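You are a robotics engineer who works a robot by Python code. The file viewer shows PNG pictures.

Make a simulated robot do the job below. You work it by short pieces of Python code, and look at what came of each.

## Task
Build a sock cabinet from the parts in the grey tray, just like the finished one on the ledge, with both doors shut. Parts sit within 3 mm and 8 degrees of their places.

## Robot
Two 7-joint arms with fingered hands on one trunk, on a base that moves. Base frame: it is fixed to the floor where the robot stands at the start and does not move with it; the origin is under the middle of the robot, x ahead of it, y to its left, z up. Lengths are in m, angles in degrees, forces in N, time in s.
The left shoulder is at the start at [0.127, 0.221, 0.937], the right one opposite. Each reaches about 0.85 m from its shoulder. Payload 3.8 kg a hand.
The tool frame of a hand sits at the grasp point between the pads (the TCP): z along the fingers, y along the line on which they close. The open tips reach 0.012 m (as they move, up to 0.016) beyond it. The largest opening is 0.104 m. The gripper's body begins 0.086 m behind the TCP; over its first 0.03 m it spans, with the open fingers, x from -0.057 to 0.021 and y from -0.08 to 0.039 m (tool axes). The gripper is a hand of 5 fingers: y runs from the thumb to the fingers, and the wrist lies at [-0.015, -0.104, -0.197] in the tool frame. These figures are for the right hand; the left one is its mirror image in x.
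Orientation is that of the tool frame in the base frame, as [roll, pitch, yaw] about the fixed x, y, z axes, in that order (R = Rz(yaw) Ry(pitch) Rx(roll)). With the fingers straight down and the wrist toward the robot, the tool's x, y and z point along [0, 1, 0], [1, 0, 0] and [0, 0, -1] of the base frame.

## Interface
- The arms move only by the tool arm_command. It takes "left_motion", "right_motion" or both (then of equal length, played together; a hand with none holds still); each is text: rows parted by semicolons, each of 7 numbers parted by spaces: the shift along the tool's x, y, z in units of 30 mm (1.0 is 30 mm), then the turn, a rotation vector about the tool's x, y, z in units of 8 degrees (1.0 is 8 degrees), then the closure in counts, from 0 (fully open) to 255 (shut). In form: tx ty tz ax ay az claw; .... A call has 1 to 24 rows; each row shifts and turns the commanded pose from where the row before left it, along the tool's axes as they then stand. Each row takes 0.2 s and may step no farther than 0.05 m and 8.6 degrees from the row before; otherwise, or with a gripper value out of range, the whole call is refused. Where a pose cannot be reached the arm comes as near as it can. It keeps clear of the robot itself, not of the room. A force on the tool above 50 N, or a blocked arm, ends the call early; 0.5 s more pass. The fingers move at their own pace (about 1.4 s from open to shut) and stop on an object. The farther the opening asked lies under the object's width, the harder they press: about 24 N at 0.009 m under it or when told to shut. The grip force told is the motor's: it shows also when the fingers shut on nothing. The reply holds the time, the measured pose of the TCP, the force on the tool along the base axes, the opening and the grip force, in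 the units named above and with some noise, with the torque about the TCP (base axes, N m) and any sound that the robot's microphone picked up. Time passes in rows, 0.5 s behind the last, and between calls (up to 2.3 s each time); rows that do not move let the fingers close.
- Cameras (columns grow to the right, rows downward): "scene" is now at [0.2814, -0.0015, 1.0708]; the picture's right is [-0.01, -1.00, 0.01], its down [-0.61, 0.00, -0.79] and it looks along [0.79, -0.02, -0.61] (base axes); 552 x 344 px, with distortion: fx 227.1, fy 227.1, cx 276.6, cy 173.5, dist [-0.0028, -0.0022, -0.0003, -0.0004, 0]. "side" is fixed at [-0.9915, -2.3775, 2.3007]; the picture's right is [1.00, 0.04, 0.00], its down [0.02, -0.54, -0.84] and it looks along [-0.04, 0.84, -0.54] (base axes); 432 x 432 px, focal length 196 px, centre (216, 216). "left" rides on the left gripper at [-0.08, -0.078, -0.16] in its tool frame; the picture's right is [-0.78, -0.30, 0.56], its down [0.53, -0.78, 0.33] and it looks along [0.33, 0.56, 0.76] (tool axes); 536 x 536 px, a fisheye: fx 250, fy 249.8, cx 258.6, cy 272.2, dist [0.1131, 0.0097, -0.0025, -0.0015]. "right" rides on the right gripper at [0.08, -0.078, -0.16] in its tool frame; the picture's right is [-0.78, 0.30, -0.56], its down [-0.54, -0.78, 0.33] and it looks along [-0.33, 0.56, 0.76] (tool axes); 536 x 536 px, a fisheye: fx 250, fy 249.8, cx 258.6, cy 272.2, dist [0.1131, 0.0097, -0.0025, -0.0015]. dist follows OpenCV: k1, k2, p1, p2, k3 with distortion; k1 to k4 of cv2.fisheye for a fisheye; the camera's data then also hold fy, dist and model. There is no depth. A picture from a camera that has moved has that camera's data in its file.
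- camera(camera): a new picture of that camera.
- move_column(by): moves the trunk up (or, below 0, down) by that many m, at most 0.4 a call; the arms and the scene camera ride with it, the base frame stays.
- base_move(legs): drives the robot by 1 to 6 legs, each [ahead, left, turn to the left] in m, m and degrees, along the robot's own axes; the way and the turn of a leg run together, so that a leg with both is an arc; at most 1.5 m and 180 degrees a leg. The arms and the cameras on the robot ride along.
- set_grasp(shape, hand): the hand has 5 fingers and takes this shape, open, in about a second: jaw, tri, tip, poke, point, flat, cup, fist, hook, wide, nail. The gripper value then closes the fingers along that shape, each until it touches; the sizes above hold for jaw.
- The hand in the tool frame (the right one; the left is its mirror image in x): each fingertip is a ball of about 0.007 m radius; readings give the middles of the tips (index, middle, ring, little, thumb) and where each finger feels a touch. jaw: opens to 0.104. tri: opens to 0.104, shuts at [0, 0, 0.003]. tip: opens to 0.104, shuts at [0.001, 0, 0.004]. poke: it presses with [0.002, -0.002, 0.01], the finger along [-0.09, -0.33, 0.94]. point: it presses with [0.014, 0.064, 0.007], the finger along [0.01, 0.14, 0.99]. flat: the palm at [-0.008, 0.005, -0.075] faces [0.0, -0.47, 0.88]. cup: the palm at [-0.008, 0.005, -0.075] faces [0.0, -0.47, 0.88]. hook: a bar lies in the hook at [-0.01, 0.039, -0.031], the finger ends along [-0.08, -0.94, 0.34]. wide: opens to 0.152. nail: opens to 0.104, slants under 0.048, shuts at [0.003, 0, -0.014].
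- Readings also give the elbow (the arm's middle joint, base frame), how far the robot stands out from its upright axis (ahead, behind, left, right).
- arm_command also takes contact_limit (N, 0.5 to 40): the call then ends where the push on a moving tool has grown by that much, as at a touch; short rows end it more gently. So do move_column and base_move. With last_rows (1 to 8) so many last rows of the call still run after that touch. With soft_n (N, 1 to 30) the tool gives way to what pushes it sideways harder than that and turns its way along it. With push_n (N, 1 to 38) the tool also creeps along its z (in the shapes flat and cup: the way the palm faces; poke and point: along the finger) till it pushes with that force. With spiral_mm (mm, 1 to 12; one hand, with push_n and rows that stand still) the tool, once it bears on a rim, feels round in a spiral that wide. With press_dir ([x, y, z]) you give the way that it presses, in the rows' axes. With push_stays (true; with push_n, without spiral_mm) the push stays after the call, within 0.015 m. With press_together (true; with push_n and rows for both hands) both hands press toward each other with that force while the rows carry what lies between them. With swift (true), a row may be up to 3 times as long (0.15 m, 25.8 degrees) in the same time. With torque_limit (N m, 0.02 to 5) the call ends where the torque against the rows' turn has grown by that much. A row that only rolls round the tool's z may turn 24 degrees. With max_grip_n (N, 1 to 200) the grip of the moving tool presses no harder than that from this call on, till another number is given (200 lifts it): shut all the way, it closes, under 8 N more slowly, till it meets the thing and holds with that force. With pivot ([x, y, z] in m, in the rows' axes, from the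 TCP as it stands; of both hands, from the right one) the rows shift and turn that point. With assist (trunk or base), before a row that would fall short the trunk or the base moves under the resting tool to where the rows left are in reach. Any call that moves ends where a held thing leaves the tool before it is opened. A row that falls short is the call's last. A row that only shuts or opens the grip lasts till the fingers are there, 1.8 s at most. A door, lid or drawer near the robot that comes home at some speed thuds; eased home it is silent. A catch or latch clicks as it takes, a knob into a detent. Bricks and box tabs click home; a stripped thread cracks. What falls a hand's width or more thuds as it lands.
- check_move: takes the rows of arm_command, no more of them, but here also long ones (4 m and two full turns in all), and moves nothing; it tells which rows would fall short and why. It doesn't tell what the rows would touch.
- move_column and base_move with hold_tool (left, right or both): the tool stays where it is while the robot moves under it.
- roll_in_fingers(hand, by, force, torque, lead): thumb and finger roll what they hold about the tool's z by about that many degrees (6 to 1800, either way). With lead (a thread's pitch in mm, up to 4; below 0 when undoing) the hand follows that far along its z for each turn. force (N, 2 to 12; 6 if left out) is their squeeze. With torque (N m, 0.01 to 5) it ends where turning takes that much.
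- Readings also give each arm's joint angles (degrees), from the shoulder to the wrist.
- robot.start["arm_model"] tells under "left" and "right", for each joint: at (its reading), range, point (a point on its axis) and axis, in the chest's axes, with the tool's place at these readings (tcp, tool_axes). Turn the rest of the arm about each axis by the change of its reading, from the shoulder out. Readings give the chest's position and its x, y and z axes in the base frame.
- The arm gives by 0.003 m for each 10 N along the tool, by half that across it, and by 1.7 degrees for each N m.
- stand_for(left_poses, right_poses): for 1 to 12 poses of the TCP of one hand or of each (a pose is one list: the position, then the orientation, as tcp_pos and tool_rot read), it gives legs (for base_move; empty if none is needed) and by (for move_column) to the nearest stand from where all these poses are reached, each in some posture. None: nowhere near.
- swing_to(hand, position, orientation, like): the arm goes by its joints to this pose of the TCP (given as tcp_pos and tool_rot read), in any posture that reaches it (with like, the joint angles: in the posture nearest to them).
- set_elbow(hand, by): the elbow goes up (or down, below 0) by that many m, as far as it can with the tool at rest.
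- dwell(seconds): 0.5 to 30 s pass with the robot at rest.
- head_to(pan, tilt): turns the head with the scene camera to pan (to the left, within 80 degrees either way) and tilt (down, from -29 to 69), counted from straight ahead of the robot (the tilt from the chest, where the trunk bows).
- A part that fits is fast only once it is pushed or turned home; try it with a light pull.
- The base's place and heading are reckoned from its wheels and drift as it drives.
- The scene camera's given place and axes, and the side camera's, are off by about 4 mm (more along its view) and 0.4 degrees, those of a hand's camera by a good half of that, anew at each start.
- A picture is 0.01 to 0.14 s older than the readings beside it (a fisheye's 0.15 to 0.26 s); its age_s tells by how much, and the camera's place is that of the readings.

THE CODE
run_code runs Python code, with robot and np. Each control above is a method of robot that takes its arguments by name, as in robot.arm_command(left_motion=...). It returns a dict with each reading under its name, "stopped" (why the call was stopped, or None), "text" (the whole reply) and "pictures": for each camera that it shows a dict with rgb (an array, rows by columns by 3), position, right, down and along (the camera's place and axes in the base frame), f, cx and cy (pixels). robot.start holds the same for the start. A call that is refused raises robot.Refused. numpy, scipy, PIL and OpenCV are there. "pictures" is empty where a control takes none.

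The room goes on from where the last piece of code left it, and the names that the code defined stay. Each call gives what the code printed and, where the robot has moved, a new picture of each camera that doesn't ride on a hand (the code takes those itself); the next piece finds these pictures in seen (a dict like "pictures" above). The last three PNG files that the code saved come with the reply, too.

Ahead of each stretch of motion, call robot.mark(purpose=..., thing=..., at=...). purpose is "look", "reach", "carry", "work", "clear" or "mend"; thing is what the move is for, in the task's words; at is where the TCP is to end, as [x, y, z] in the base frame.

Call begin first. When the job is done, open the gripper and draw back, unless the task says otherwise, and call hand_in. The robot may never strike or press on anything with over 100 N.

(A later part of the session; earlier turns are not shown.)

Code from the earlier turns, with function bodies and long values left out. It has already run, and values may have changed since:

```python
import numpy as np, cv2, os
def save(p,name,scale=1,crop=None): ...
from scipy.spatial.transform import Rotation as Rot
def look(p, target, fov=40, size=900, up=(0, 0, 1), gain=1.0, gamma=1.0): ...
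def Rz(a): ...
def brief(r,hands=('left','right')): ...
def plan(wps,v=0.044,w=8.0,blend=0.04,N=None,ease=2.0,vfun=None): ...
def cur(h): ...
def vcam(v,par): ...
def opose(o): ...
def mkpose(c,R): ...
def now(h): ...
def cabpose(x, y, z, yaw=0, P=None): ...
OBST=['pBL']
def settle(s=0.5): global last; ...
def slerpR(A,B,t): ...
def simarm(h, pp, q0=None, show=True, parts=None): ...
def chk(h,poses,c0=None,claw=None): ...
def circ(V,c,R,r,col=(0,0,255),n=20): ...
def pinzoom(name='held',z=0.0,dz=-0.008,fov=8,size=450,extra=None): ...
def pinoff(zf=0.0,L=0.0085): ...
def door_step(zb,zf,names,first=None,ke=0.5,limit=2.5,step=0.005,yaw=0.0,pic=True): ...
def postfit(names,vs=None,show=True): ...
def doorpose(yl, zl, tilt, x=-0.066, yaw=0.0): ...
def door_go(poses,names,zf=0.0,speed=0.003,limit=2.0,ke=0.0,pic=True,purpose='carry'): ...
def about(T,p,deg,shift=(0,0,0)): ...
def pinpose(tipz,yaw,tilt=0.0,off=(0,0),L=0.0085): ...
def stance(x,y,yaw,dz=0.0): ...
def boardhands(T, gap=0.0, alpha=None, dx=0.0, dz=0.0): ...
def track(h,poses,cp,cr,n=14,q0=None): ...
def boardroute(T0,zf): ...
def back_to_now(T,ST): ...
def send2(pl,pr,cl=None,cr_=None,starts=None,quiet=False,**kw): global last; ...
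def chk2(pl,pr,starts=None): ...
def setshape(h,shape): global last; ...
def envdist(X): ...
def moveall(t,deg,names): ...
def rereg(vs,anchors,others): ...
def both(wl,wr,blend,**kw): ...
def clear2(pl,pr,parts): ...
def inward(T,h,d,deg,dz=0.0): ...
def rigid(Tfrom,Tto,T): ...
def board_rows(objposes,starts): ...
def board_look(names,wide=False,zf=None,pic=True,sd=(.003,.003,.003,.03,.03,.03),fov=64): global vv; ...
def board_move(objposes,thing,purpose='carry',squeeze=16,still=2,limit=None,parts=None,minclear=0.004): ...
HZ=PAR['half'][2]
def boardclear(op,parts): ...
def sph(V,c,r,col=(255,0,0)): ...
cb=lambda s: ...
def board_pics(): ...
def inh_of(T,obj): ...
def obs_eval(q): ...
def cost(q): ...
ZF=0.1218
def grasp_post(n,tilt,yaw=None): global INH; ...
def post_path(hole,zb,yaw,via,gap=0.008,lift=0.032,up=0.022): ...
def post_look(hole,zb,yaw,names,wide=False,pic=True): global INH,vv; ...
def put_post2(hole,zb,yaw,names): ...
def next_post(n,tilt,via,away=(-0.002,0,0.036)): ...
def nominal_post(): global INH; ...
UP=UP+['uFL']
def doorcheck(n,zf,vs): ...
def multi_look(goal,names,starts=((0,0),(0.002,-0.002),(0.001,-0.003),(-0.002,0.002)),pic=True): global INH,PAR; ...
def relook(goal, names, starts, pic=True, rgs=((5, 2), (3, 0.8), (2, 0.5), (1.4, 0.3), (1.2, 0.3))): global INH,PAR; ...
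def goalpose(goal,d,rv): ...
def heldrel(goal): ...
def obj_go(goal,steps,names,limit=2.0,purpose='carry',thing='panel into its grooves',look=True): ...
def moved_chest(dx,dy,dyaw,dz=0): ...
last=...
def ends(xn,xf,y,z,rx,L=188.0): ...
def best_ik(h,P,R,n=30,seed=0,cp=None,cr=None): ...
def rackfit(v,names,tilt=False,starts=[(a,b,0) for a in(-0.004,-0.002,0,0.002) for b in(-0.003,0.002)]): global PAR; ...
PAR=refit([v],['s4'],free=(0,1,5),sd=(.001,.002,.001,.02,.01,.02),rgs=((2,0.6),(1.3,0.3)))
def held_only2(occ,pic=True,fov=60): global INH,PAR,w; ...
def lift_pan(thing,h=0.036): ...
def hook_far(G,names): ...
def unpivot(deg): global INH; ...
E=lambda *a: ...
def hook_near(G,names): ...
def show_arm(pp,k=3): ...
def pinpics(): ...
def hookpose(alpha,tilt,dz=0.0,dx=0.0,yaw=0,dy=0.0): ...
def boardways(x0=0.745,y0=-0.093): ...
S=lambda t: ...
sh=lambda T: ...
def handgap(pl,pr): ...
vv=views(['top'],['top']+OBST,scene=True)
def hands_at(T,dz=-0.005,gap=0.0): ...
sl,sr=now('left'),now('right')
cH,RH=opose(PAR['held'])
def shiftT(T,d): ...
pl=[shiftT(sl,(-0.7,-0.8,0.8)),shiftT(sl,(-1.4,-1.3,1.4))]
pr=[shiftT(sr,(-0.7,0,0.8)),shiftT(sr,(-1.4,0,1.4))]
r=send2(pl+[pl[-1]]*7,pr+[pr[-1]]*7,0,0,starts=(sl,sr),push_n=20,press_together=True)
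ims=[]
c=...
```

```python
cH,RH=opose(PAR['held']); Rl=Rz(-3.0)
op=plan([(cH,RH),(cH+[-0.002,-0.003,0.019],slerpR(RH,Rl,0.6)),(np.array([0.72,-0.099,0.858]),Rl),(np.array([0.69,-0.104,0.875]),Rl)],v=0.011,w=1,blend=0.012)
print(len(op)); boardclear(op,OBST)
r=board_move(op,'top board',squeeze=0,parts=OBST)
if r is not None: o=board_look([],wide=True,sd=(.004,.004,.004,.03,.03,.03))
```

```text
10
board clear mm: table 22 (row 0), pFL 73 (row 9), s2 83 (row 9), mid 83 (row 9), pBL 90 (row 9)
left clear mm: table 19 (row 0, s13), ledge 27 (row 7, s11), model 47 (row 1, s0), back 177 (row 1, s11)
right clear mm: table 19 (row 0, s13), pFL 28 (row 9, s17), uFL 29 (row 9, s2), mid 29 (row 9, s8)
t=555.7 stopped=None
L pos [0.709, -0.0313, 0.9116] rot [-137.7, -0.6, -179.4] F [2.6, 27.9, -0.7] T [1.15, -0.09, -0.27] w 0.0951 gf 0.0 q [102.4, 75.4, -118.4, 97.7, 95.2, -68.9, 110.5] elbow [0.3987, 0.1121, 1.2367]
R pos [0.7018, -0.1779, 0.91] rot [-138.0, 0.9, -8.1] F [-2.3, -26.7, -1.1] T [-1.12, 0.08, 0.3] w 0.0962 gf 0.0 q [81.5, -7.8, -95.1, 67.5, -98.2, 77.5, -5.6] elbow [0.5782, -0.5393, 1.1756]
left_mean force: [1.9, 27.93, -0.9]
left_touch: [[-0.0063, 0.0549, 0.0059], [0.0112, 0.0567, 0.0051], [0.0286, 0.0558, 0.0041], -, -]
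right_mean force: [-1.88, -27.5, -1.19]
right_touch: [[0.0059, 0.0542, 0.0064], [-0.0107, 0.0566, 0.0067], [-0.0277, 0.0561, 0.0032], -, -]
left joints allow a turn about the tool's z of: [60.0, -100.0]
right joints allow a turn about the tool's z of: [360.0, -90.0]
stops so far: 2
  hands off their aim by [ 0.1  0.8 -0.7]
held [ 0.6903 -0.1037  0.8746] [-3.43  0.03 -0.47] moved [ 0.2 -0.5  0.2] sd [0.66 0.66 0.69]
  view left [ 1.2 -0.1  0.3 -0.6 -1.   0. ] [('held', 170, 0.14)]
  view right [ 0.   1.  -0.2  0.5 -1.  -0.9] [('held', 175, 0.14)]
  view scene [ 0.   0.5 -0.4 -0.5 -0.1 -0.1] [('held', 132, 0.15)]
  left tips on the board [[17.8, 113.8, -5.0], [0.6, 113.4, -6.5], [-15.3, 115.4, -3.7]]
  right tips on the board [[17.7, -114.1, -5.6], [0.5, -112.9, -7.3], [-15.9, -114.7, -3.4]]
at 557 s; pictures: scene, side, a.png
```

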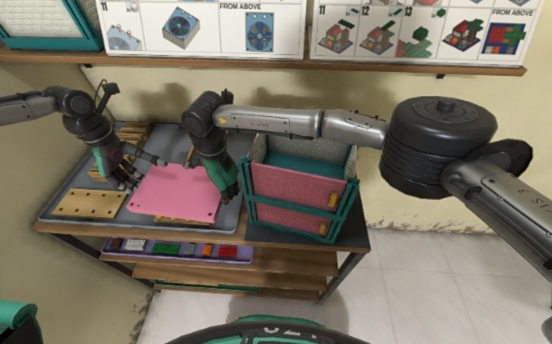

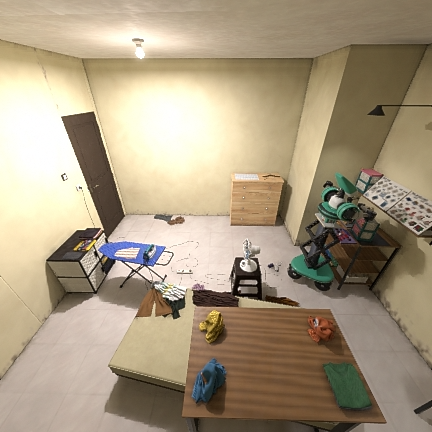

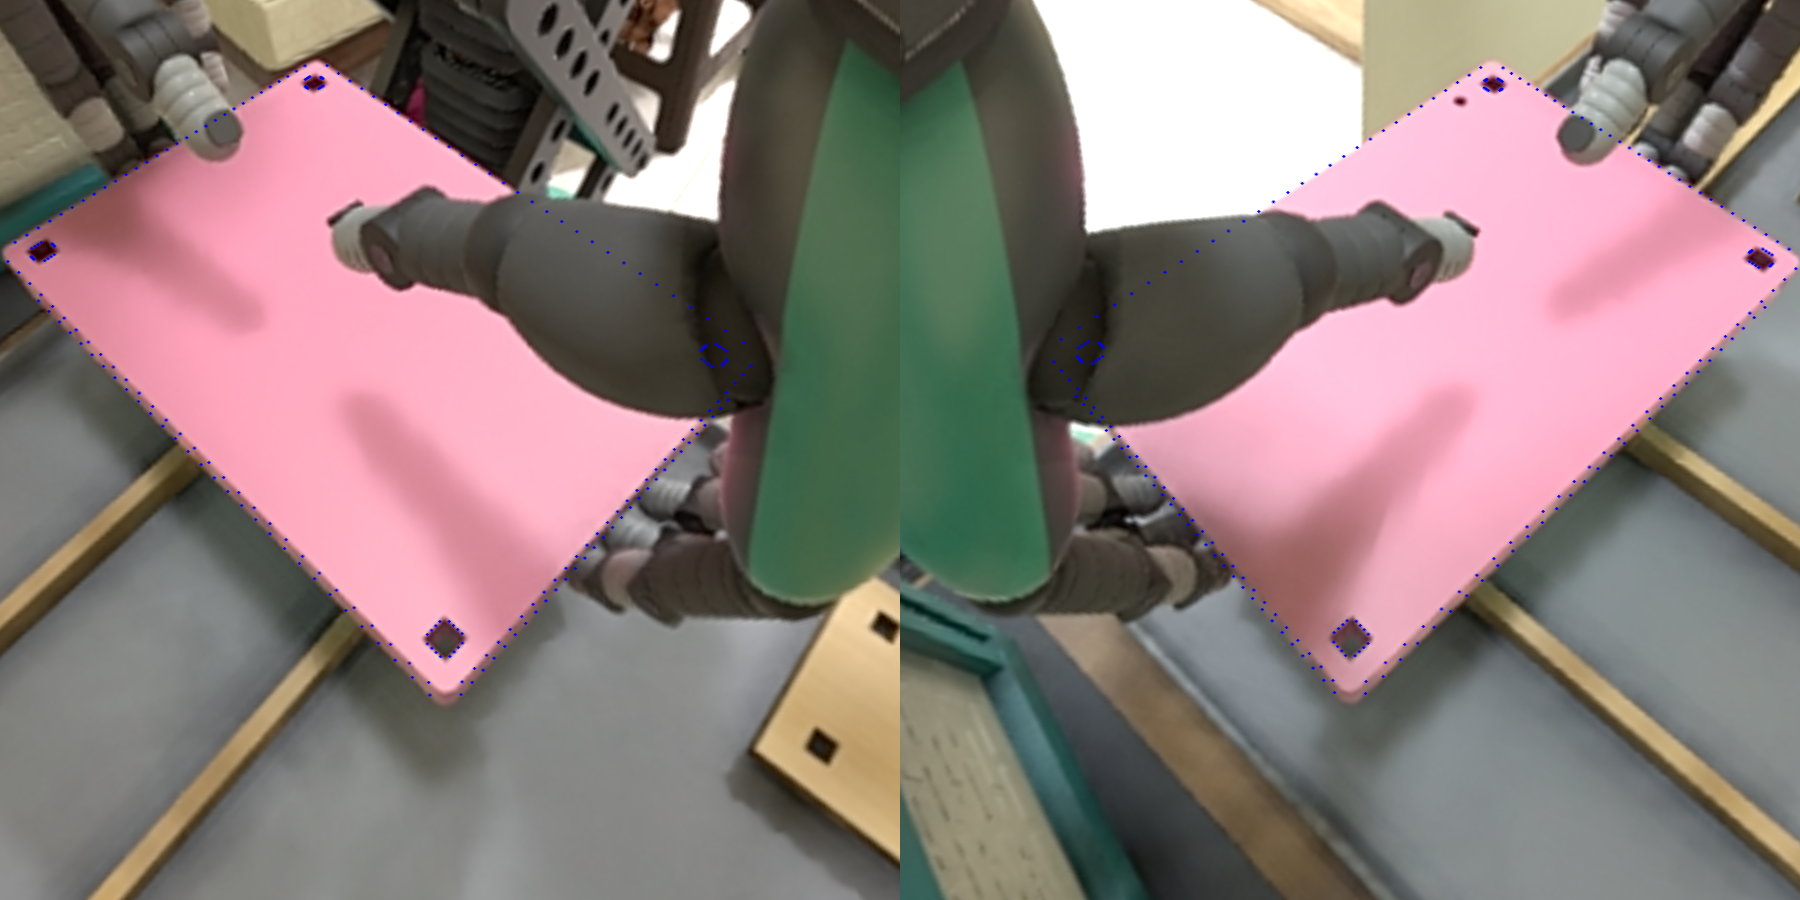

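```python
def board_go(op,thing,ease_mm=0.0,limit=None,purpose='carry',still=2,minclear=0.004,parts=None):
    starts=(now('left'),now('right')); pl,pr=board_rows(op,starts); n=len(op)
    pl=[(P+op[i][1][:,1]*ease_mm/1000*(i+1)/n,R) for i,(P,R) in enumerate(pl)]; pr=[(P-op[i][1][:,1]*ease_mm/1000*(i+1)/n,R) for i,(P,R) in enumerate(pr)]
    t=chk2(pl,pr,starts); ml,mr=board_rows(op,(cur('left'),cur('right')))
    if not t.startswith('every') or clear2(ml,mr,OBST if parts is None else parts)<minclear: print('NOT MOVED',t); return None
    robot.mark(purpose=purpose,thing=thing,at=ml[-1][0].tolist()); kw={'contact_limit':limit} if limit else {}
    r=send2(pl+[pl[-1]]*still,pr+[pr[-1]]*still,0,0,starts=starts,quiet=True,**kw); brief(last)
    d=np.mean([cur(h)[0]-e[-1][0] for h,e in(('left',ml),('right',mr))],0); print('  hands off their aim by',(d*1000).round(1))
    PAR['held']=mkpose(op[-1][0]+d,op[-1][1]); return r
cH,RH=opose(PAR['held']); hz=cabpose(0,0,ZF+0.1+HZ)[0][2]+0.036; print(hz)
op=plan([(cH,RH),(np.array([0.688,-0.100,0.95]),Rz(-3.5)),(np.array([0.688,-0.100,1.075]),Rz(-3.5)),(np.array([0.689,-0.125,hz]),Rz(-4))],v=0.016,w=1,blend=0.02)
print(len(op)); boardclear(op,OBST); ml,mr=board_rows(op,(cur('left'),cur('right'))); simarm('left',ml); simarm('right',mr)
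r=board_go(op,'top board',ease_mm=1.5,minclear=0.012)
if r is not None: o=board_look([],wide=True,sd=(.004,.004,.004,.03,.03,.03))
```

```text
1.0968333572141733
16
board clear mm: uFL 64 (row 15), ledge 64 (row 15), table 66 (row 0), s3 72 (row 15), pFL 74 (row 0)
arm: max err 0.0000, least margin 15, end q [ 122.   75. -105.   99.  105. -100.  116.] elbow [0.394 0.109 1.28 ]
  links clear mm: poster 94 (row 2), ledge 95 (row 1), model 111 (row 8)
arm: max err 0.0000, least margin 15, end q [100.  -4. -79.  73. -85.  98.  -3.] elbow [ 0.585 -0.558  1.277]
  links clear mm: uFL 49 (row 0), s3 58 (row 0), d1 64 (row 0)
left clear mm: ledge 17 (row 2, s11), poster 29 (row 4, s11), model 35 (row 6, s11), table 63 (row 0, s13)
right clear mm: mid 29 (row 1, s17), pFL 30 (row 0, s17), uFL 30 (row 0, s2), s3 38 (row 0, s2)
t=563.8 stopped=None
L pos [0.7069, -0.0529, 1.1349] rot [-137.5, -1.6, -179.8] F [2.7, 31.5, -1.8] T [1.26, -0.12, -0.34] w 0.0949 gf 0.1 q [122.3, 74.9, -105.7, 99.3, 105.1, -100.3, 115.7] elbow [0.3927, 0.1072, 1.2819]
R pos [0.6978, -0.1989, 1.1349] rot [-138.5, 1.4, -8.8] F [-1.0, -30.4, -0.7] T [-1.23, 0.07, 0.37] w 0.0963 gf 0.0 q [107.6, -3.6, -87.3, 72.2, -75.0, 91.6, -4.3] elbow [0.5763, -0.5609, 1.3136]
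left_mean force: [2.45, 30.59, -1.17]
left_touch: [[-0.0062, 0.0541, 0.0059], [0.0105, 0.0567, 0.0062], [0.0278, 0.0562, 0.0039], -, -]
right_mean force: [-1.93, -30.76, -0.58]
right_touch: [[0.0061, 0.0543, 0.0057], [-0.011, 0.0574, 0.006], [-0.0276, 0.0559, 0.003], -, -]
left joints allow a turn about the tool's z of: [140.0, -70.0]
right joints allow a turn about the tool's z of: [360.0, -130.0]
stops so far: 2
  hands off their aim by [-2.   0.1  1.9]
held [ 0.6869 -0.125   1.0988] [-3.74 -0.59  0.24] moved [-0.1 -0.2  0. ] sd [0.64 0.63 0.65]
  view left [ 1.  -0.3  0.4  0.  -1.3  1.5] [('held', 183, 0.14)]
  view right [-0.8  0.7 -0.6  0.2  0.2 -1. ] [('held', 180, 0.12)]
  view scene [ 0.3  1.  -1.   0.8 -0.7 -0.8] [('held', 166, 0.13)]
  left tips on the board [[18.0, 113.9, -4.9], [1.3, 113.2, -5.7], [-15.1, 115.6, -3.5]]
  right tips on the board [[17.6, -114.0, -5.5], [0.4, -112.7, -7.2], [-15.3, -114.5, -3.8]]
at 565 s; pictures: scene, side, a.png
```

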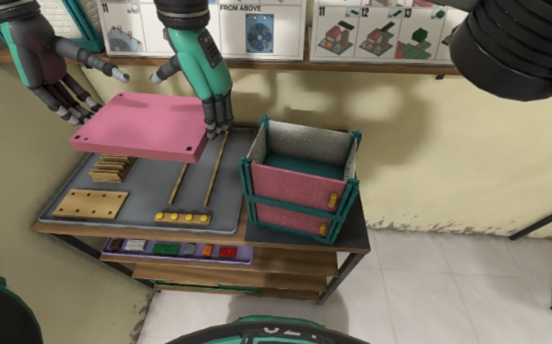

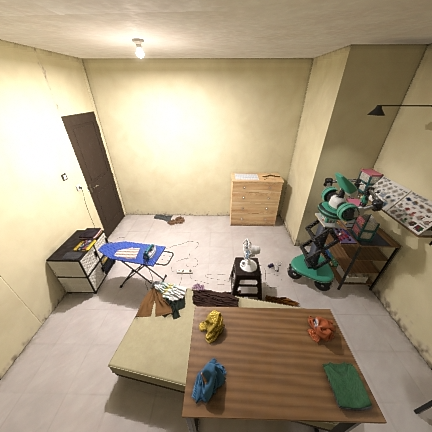

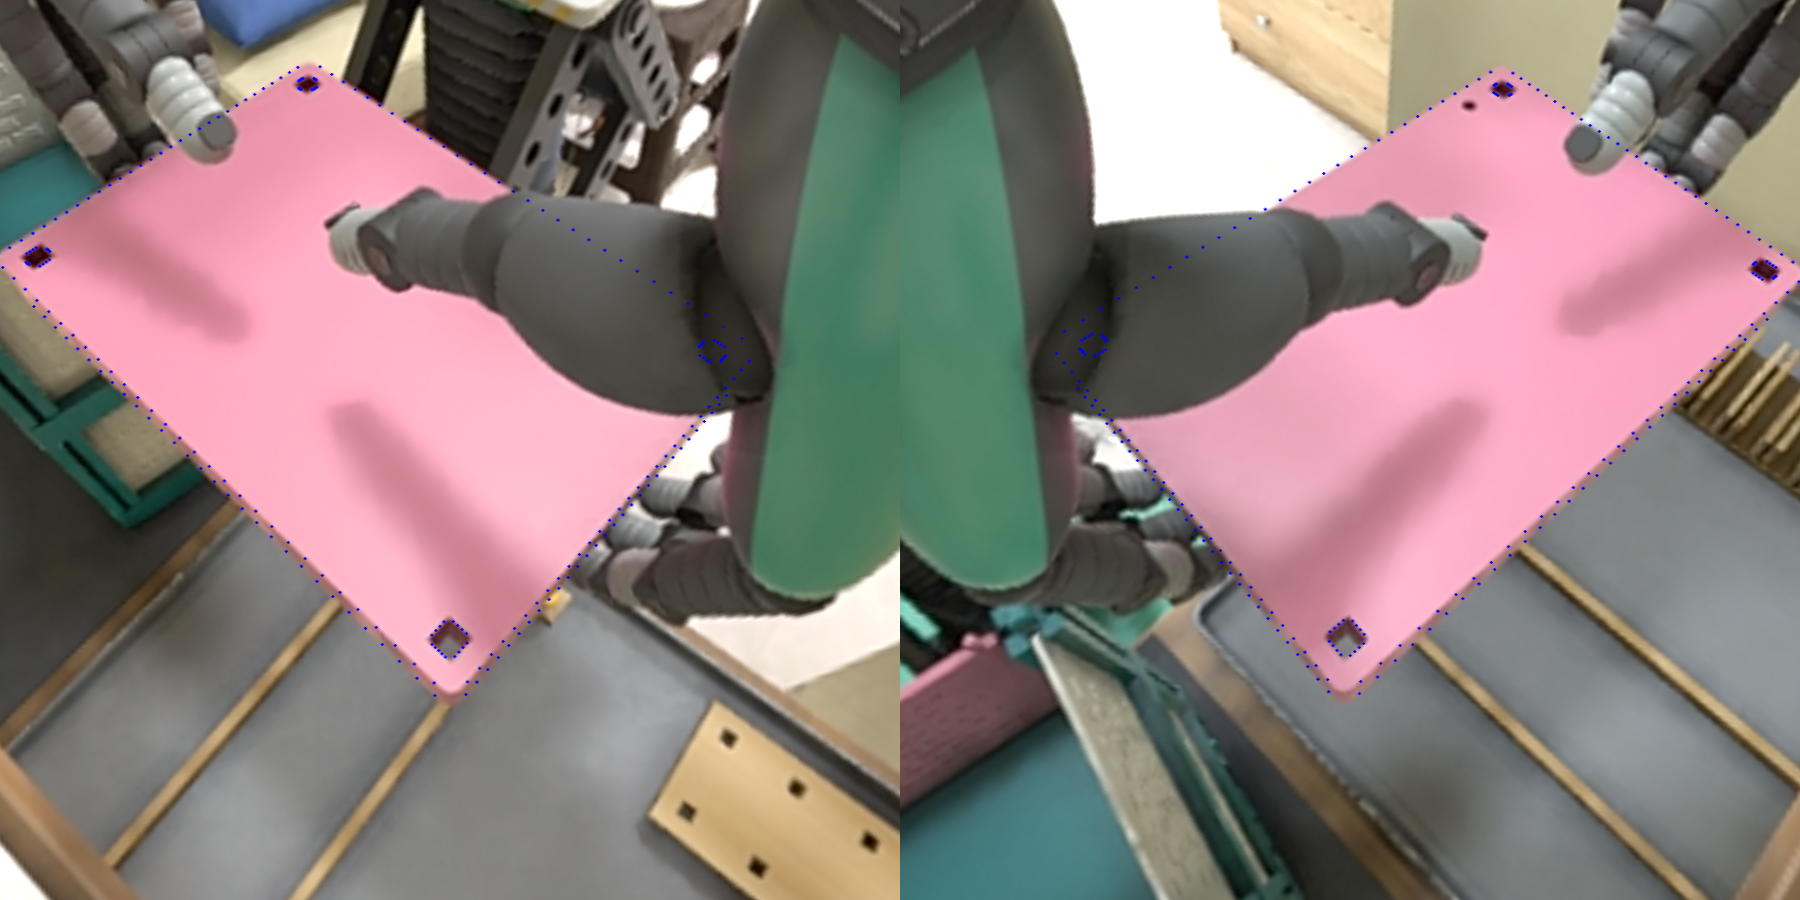

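```python
cH,RH=opose(PAR['held']); T1=cabpose(0,0,ZF+0.1+HZ)
op=plan([(cH,RH),(np.array([0.694,-0.37,hz]),slerpR(RH,T1[1],0.9)),(T1[0]+[0,0,0.030],T1[1]),(T1[0]+[0,0,0.022],T1[1])],v=0.018,w=1,blend=[0.03,0.006],vfun=lambda p:0.005+0.35*np.linalg.norm(p-T1[0]-[0,0,0.022]))
print(len(op)); boardclear(op,OBST); ml,mr=board_rows(op,(cur('left'),cur('right'))); simarm('left',ml); simarm('right',mr)
if len(op)<=22:
    r=board_go(op,'top board',ease_mm=3.0,minclear=0.008)
    if r is not None: o=board_look(['base']+UP,wide=True,zf=ZF,sd=(.004,.004,.004,.03,.03,.03),pic=False); board_pics()
```

```text
20
board clear mm: uBL 13 (row 19), uBR 13 (row 19), uFR 13 (row 19), uFL 13 (row 19), b1 22 (row 19)
arm: max err 0.0000, least margin 15, end q [ 117.   37. -103.  100.  113.  -86.  144.] elbow [ 0.531 -0.011  1.332]
  links clear mm: model 116 (row 0), wall 134 (row 0), poster 173 (row 19)
arm: max err 0.0000, least margin 21, end q [105.  49. -87. 113. -76.  93. -10.] elbow [ 0.507 -0.81   1.285]
  links clear mm: uFR 205 (row 0), poster 214 (row 0), s4 215 (row 0)
left clear mm: s3 23 (row 19, s13), uBL 36 (row 19, s13), uFL 38 (row 19, s14), b1 47 (row 19, s13)
right clear mm: s4 22 (row 19, s13), uFL 27 (row 3, s14), s3 34 (row 3, s13), uBR 36 (row 19, s13)
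t=572.8 stopped=None
L pos [0.7268, -0.3378, 1.1171] rot [-138.3, -1.6, 173.5] F [5.7, 25.3, -1.1] T [1.02, -0.23, -0.25] w 0.095 gf 0.1 q [117.3, 36.7, -104.1, 98.6, 113.2, -85.2, 142.5] elbow [0.529, -0.0137, 1.3371]
R pos [0.6973, -0.4823, 1.1173] rot [-137.5, 1.6, -14.8] F [-5.6, -24.8, -0.4] T [-1.0, 0.18, 0.23] w 0.0959 gf 0.0 q [103.9, 49.8, -86.2, 112.6, -76.3, 93.1, -10.9] elbow [0.5062, -0.8101, 1.2811]
left_mean force: [4.71, 25.31, -1.18]
left_touch: [[-0.0048, 0.0533, 0.0064], [0.011, 0.0566, 0.0073], [0.0278, 0.0546, 0.0045], -, -]
right_mean force: [-4.79, -25.42, -1.0]
right_touch: [[0.0057, 0.053, 0.0065], [-0.0102, 0.0557, 0.0073], [-0.0273, 0.055, 0.005], -, -]
left joints allow a turn about the tool's z of: [100.0, -60.0]
right joints allow a turn about the tool's z of: [210.0, -130.0]
stops so far: 2
  hands off their aim by [ 1.3 -1.9 -1.8]
held [ 0.6966 -0.4067  1.0816] [-10.8    0.18  -0.22] moved [-0.4  0.4  0.5] sd [0.51 0.52 0.52]
base [ 0.6959 -0.4052  0.8179] [-10.1] moved [0.2 0.  0.3] sd [0.54 0.55 0.57]
  view left [-0.2 -0.   0.  -1.3 -2.3  1. ] [('held', 183, 0.13), ('base', 27, 0.42), ('mid', 15, 0.18), ('uBL', 3, 0.13), ('b1', 17, 0.09), ('s3', 14, 0.1)]
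  view right [-0.7 -0.  -0.5 -0.2 -0.5 -0.8] [('held', 180, 0.15), ('base', 52, 0.28), ('mid', 35, 0.3), ('uBR', 5, 0.02), ('b1', 17, 0.08), ('s4', 6, 0.28)]
  view scene [ 0.3  1.1 -0.1  0.8  0.5 -0.6] [('held', 186, 0.12), ('base', 49, 0.32), ('mid', 38, 0.17), ('uFR', 66, 0.32), ('uFL', 55, 0.21), ('d1', 77, 0.1)]
  left tips on the board [[17.6, 113.6, -4.6], [1.2, 114.1, -6.4], [-16.2, 116.2, -3.3]]
  right tips on the board [[18.2, -113.9, -4.4], [0.6, -113.2, -5.5], [-15.6, -114.9, -3.8]]
holes off their tenons mm (FL,FR,BL,BR): [[2.2, -0.6, 20.4], [-0.3, -0.6, 19.8], [2.2, -2.1, 20.9], [-0.3, -2.1, 20.3]] rot [ 0.17 -0.23 -0.7 ]
at 574 s; pictures: scene, side, a.png
```

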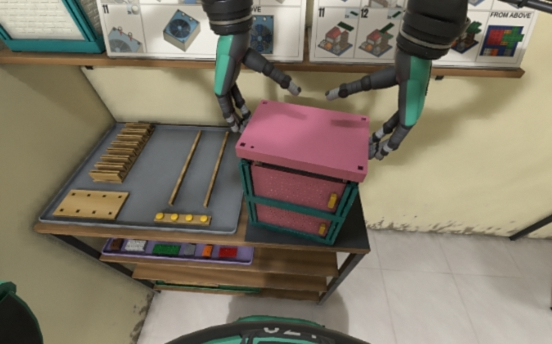

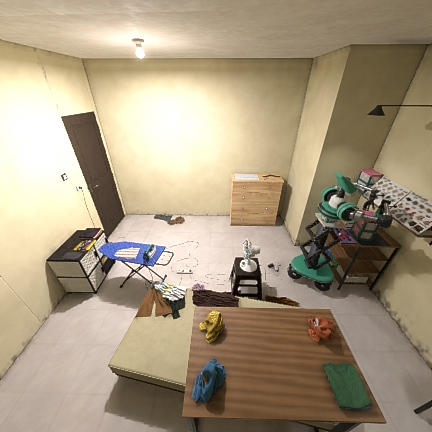

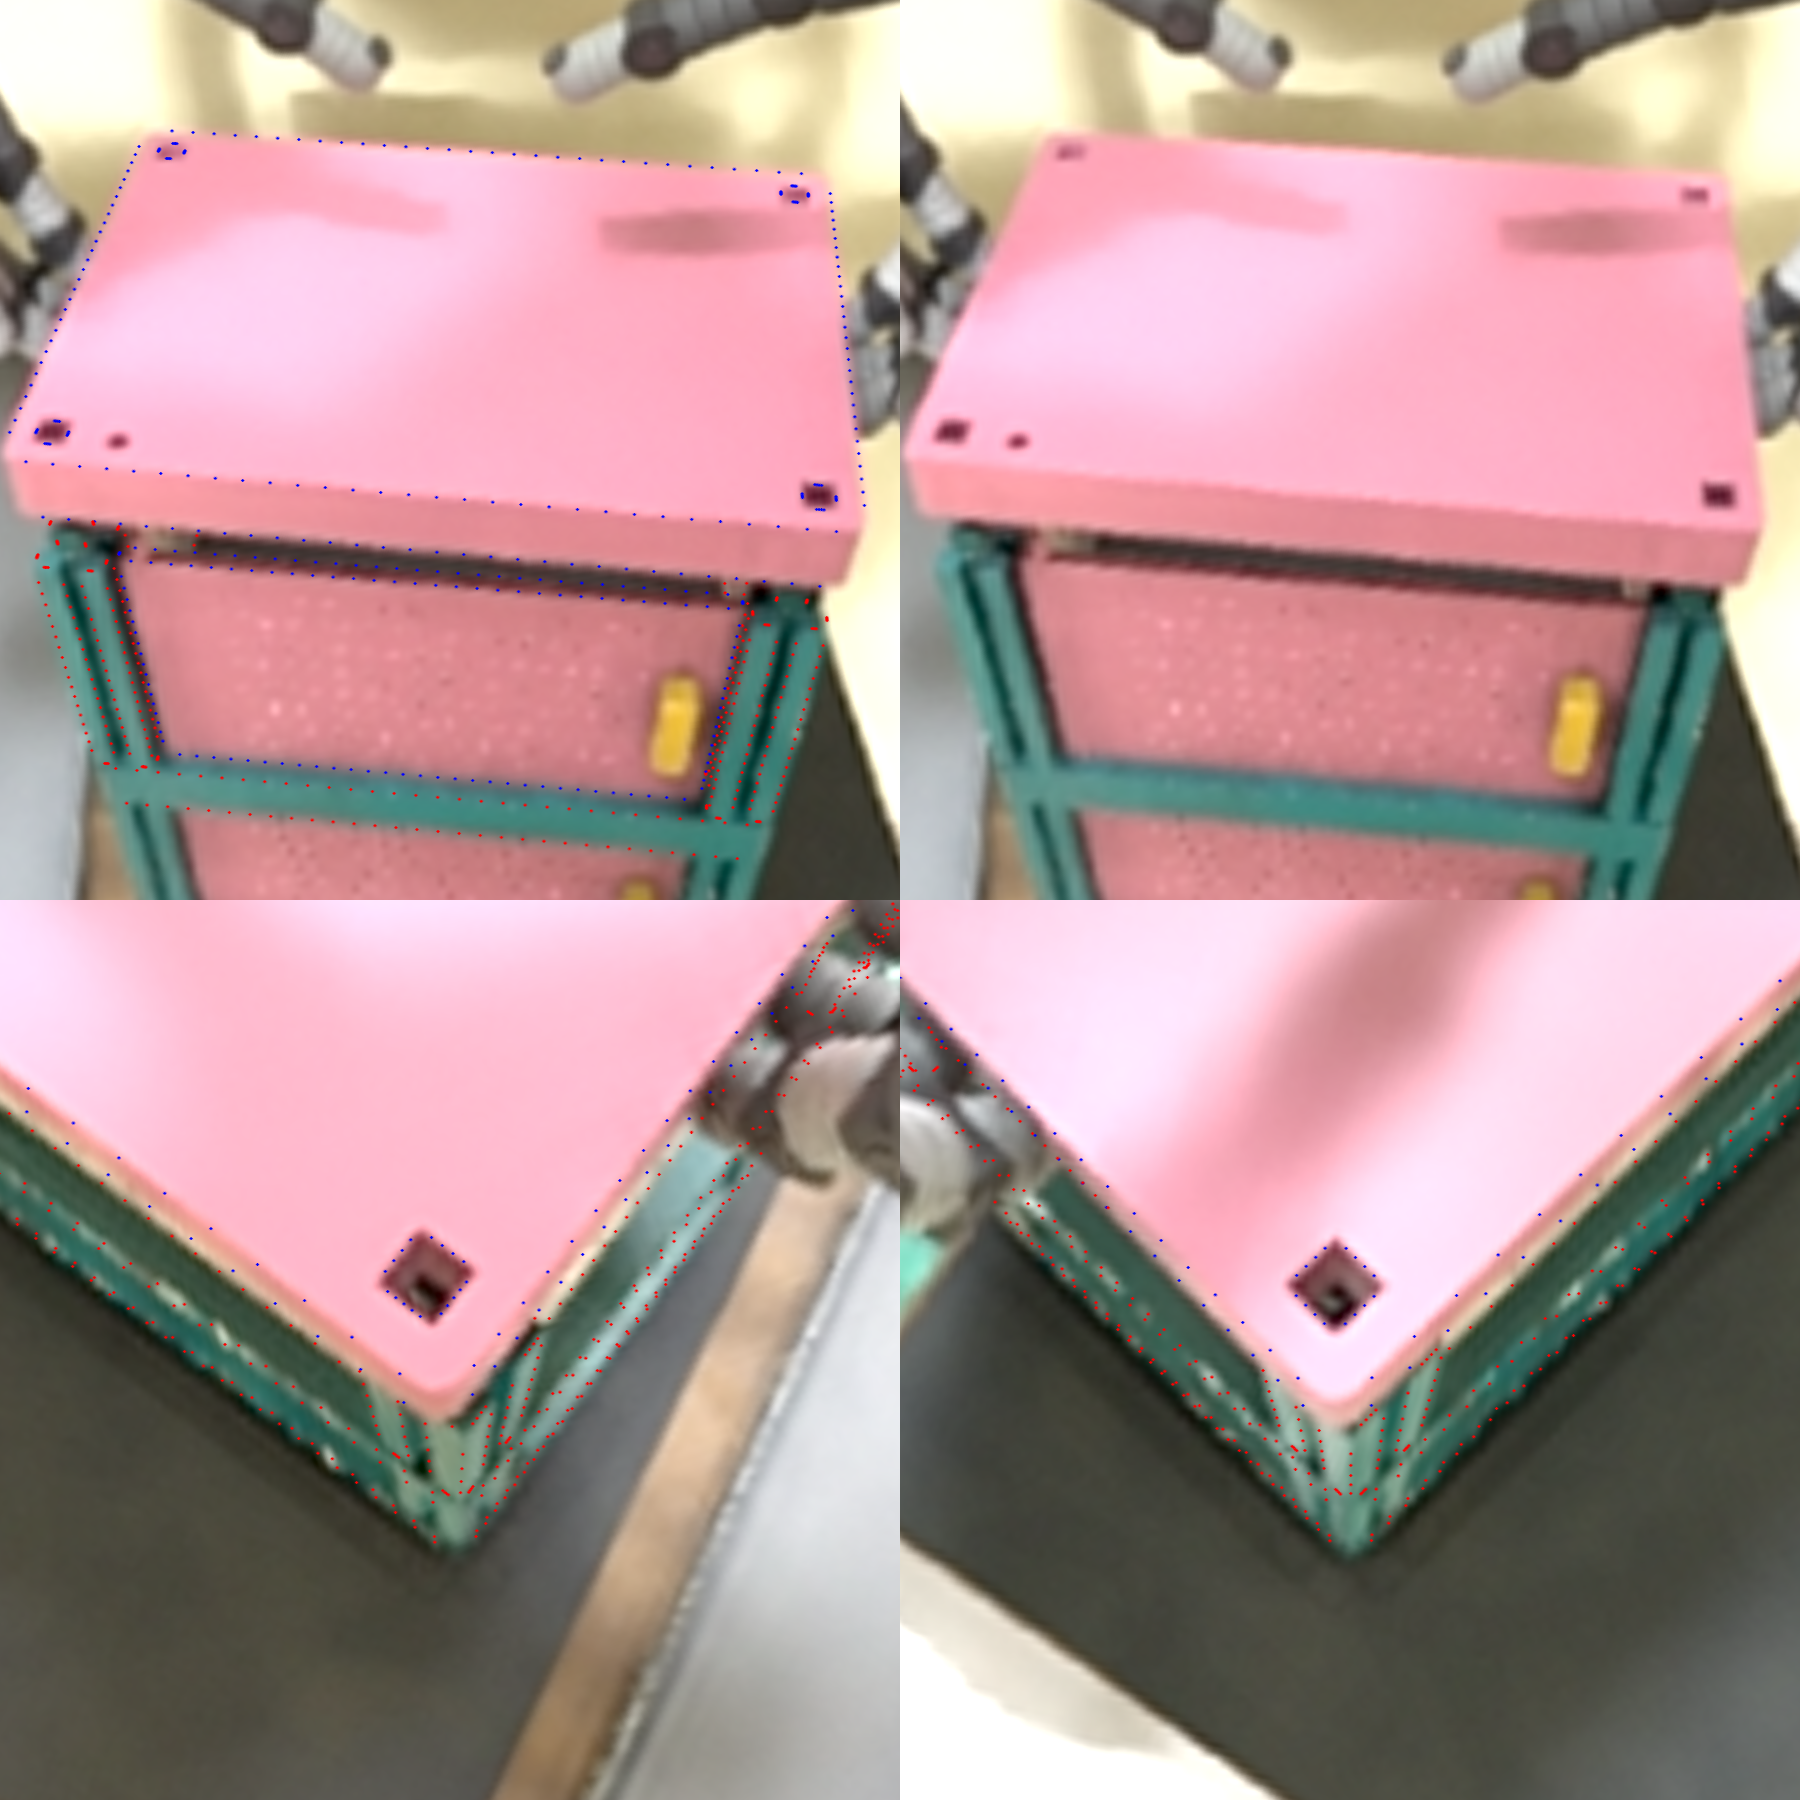

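```python
def bpose(d,yaw=0.0):
    c,R=cabpose(0,0,ZF+0.1+HZ); return c+R@np.array(d)/1000,R@Rz(yaw)
cH,RH=opose(PAR['held'])
op=[bpose((0.5,-0.8,18),-0.3),bpose((0.4,-0.6,15.5)),bpose((0.4,-0.6,13.3)),bpose((0.4,-0.6,11.8))]
r=board_go(op,'top board onto the tenons',minclear=0.004)
if r is not None: o=board_look(['base']+UP,wide=False,zf=ZF,pic=False); board_pics()
```

```text
left clear mm: s3 13 (row 3, s13), uBL 29 (row 3, s13), uFL 33 (row 3, s14), b1 40 (row 3, s13)
right clear mm: s4 14 (row 3, s13), uBR 31 (row 3, s13), uFR 32 (row 3, s14), b1 43 (row 3, s13)
t=578.4 stopped=None
L pos [0.7258, -0.3337, 1.1099] rot [-137.8, -1.5, 174.0] F [4.0, 24.3, -0.8] T [0.96, -0.19, -0.27] w 0.0949 gf 0.2 q [116.6, 37.5, -104.4, 99.5, 112.5, -84.1, 143.0] elbow [0.5279, -0.0107, 1.3312]
R pos [0.6986, -0.4798, 1.1095] rot [-137.0, 1.7, -14.2] F [-4.7, -24.2, -1.2] T [-0.97, 0.18, 0.18] w 0.0965 gf 0.0 q [102.8, 49.8, -86.6, 112.6, -77.1, 92.0, -11.7] elbow [0.5047, -0.8118, 1.2781]
left_mean force: [4.13, 24.2, -0.89]
left_touch: [[-0.0057, 0.0539, 0.0061], [0.0113, 0.0557, 0.0055], [0.0287, 0.0562, 0.0038], -, -]
right_mean force: [-4.38, -23.9, -0.95]
right_touch: [[0.0063, 0.0546, 0.0064], [-0.011, 0.0556, 0.007], [-0.0277, 0.0548, 0.0041], -, -]
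left joints allow a turn about the tool's z of: [100.0, -60.0]
right joints allow a turn about the tool's z of: [210.0, -130.0]
stops so far: 2
  hands off their aim by [0.3 2.2 1.2]
held [ 0.697  -0.4041  1.0734] [-10.33   0.22   0.22] moved [ 0.4 -0.4 -0.7] sd [0.51 0.52 0.52]
base [ 0.6959 -0.4046  0.8182] [-10.2] moved [0.  0.6 0.2] sd [0.54 0.54 0.57]
  view left [ 1.2  0.6  0.1 -1.5 -2.1 -0.1] [('held', 186, 0.16), ('base', 24, 0.41), ('mid', 15, 0.09), ('b1', 3, 0.14), ('s3', 9, 0.17)]
  view right [-0.5  0.4 -0.1  0.6 -0.3 -0.6] [('held', 181, 0.19), ('base', 44, 0.34), ('mid', 33, 0.29), ('uBR', 8, 0.23), ('b1', 3, 0.24), ('s4', 16, 0.09)]
  view scene [-0.2  0.7 -0.5  0.7 -0.1 -0.4] [('held', 184, 0.1), ('base', 50, 0.31), ('mid', 38, 0.16), ('uFR', 66, 0.33), ('uFL', 50, 0.22), ('d1', 101, 0.11)]
  left tips on the board [[17.4, 113.0, -4.1], [1.1, 113.4, -6.0], [-16.4, 115.5, -3.1]]
  right tips on the board [[18.1, -113.5, -4.4], [0.4, -113.2, -7.0], [-16.4, -115.1, -3.2]]
holes off their tenons mm (FL,FR,BL,BR): [[1.1, 0.9, 12.6], [0.7, 0.9, 11.8], [1.1, 0.6, 12.1], [0.7, 0.6, 11.3]] rot [ 0.22  0.22 -0.13]
at 580 s; pictures: scene, side, a.png
```

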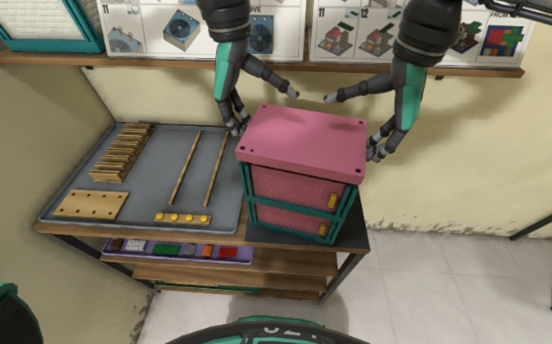

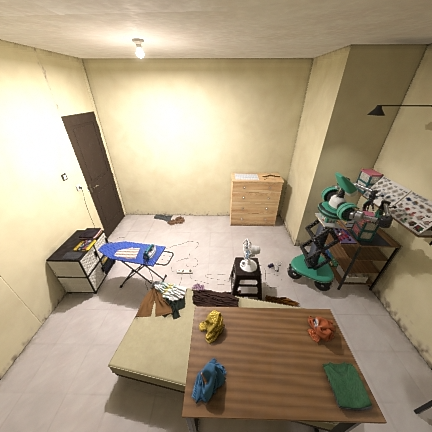

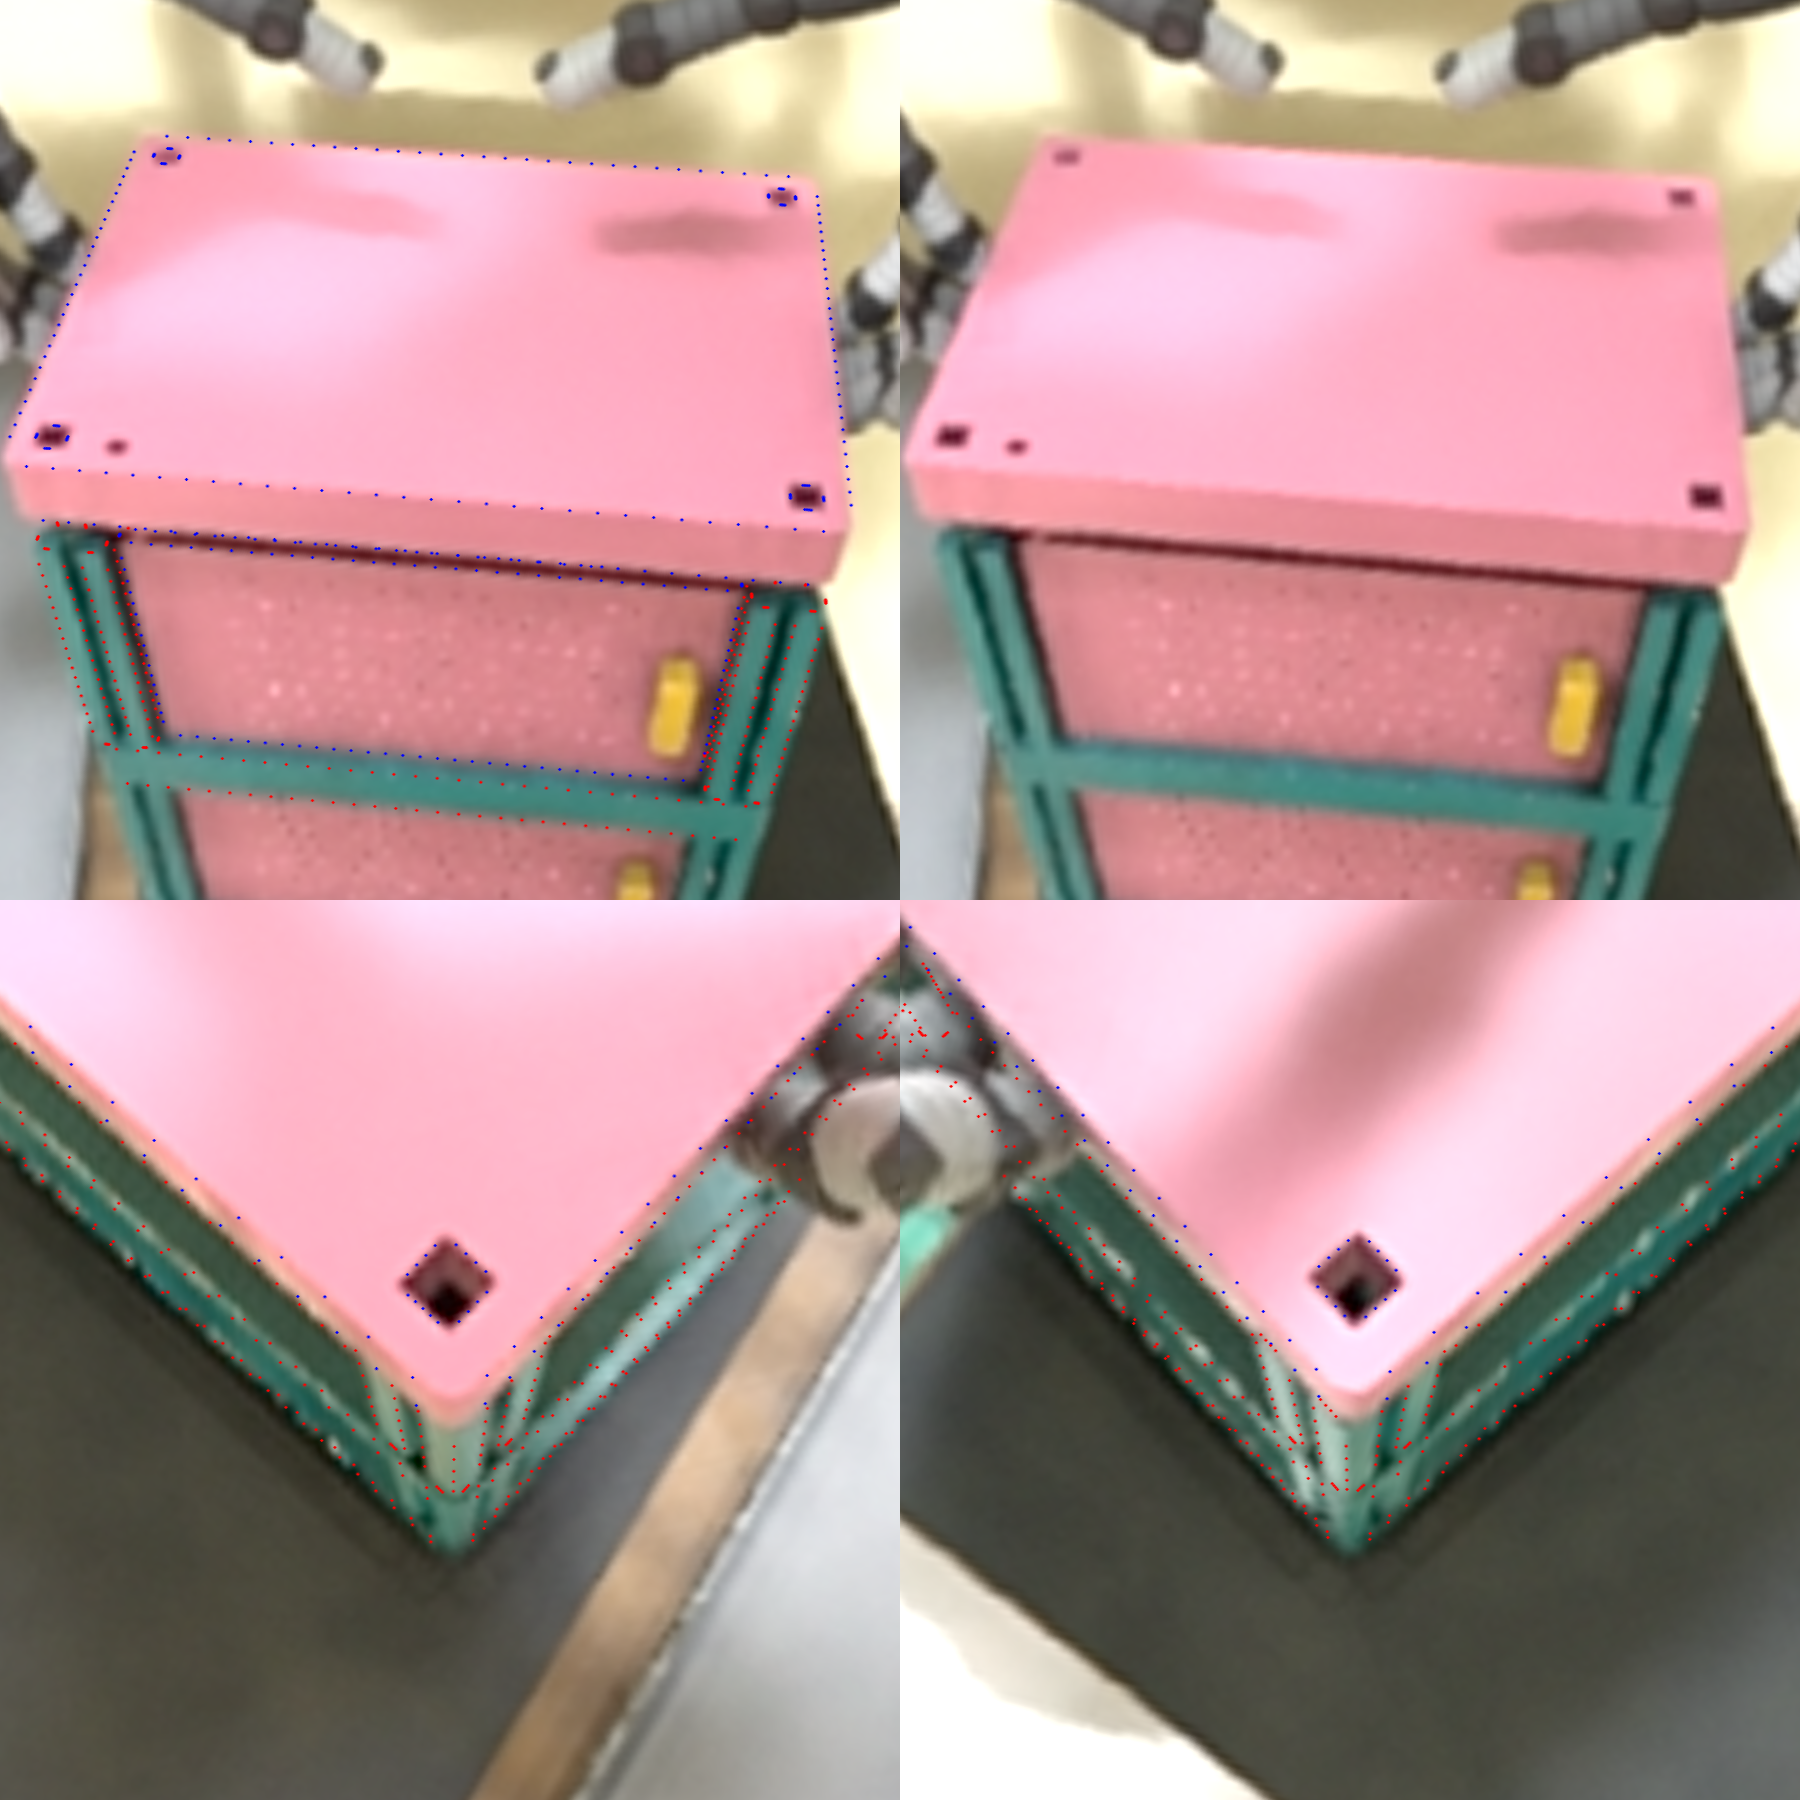

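```python
op=[bpose((0.0,0.1,11.5),-0.03)]+[bpose((-0.2,0,z)) for z in(10.2,8.8,7.2,5.4,3.6,2.0,0.6,-0.4)]
r=board_go(op,'top board down on the tenons and the door pin',limit=3.5,purpose='work',minclear=-0.002)
if r is not None:
    if r['stopped']: settle(0.5); brief(last)
    o=board_look(['base']+UP,wide=True,zf=ZF,pic=False,sd=(.003,.003,.006,.03,.03,.03)); board_pics()
```

```text
left clear mm: s3 7 (row 8, s13), uFL 26 (row 8, s15), uBL 27 (row 8, s13), b1 40 (row 8, s13)
right clear mm: s4 6 (row 8, s13), uFR 26 (row 8, s15), uBR 27 (row 8, s13), b1 40 (row 8, s13)
t=585.0 stopped=None
L pos [0.7226, -0.3348, 1.097] rot [-137.7, -1.4, 174.0] F [5.3, 23.0, 1.4] T [1.04, -0.21, -0.26] w 0.095 gf 0.0 q [115.5, 38.0, -104.9, 100.8, 111.3, -82.7, 143.6] elbow [0.5291, -0.0057, 1.3264]
R pos [0.696, -0.4809, 1.0984] rot [-137.3, 1.5, -14.1] F [-3.0, -23.1, 2.1] T [-1.03, 0.17, 0.23] w 0.0964 gf 0.1 q [101.8, 50.3, -87.2, 113.7, -78.5, 91.0, -11.6] elbow [0.5062, -0.813, 1.2734]
left_mean force: [4.75, 23.55, 1.58]
left_touch: [[-0.006, 0.0545, 0.0054], [0.0129, 0.0553, 0.0063], [0.0278, 0.0555, 0.0043], -, -]
right_mean force: [-3.7, -22.87, 2.0]
right_touch: [[0.0062, 0.0537, 0.0064], [-0.0109, 0.0556, 0.0063], [-0.0277, 0.0551, 0.0044], -, -]
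left joints allow a turn about the tool's z of: [100.0, -60.0]
right joints allow a turn about the tool's z of: [210.0, -130.0]
stops so far: 2
  hands off their aim by [-1.6 -0.8  0.3]
held [ 0.6945 -0.405   1.0619] [-10.06   0.12  -0.02] moved [0.3 0.4 0.6] sd [0.51 0.52 0.52]
base [ 0.6955 -0.4047  0.8185] [-10.15] moved [-0.4 -0.1  0.3] sd [0.54 0.55 0.64]
  view left [ 0.7  0.1 -0.5 -2.  -1.5  0.1] [('held', 187, 0.14), ('base', 31, 0.31), ('mid', 16, 0.04), ('b1', 5, 0.06), ('s3', 10, 0.3)]
  view right [-0.9  0.1  0.1  0.1 -0.8 -0.3] [('held', 180, 0.16), ('base', 57, 0.31), ('mid', 33, 0.26), ('uBR', 3, 0.1), ('b1', 13, 0.09)]
  view scene [-0.2  0.9 -0.3  0.7 -0.1  0.3] [('held', 187, 0.11), ('base', 48, 0.32), ('mid', 43, 0.17), ('uFR', 49, 0.16), ('uFL', 37, 0.19), ('d1', 40, 0.11)]
  left tips on the board [[17.4, 113.1, -4.9], [1.1, 113.6, -6.8], [-15.5, 114.3, -3.9]]
  right tips on the board [[18.2, -113.9, -4.4], [0.4, -113.5, -7.0], [-15.1, -115.2, -3.1]]
holes off their tenons mm (FL,FR,BL,BR): [[-1.1, -0.5, 0.4], [-0.8, -0.5, -0.0], [-1.1, -0.3, 0.4], [-0.8, -0.3, 0.0]] rot [ 0.12 -0.02  0.09]
at 587 s; pictures: scene, side, a.png
```

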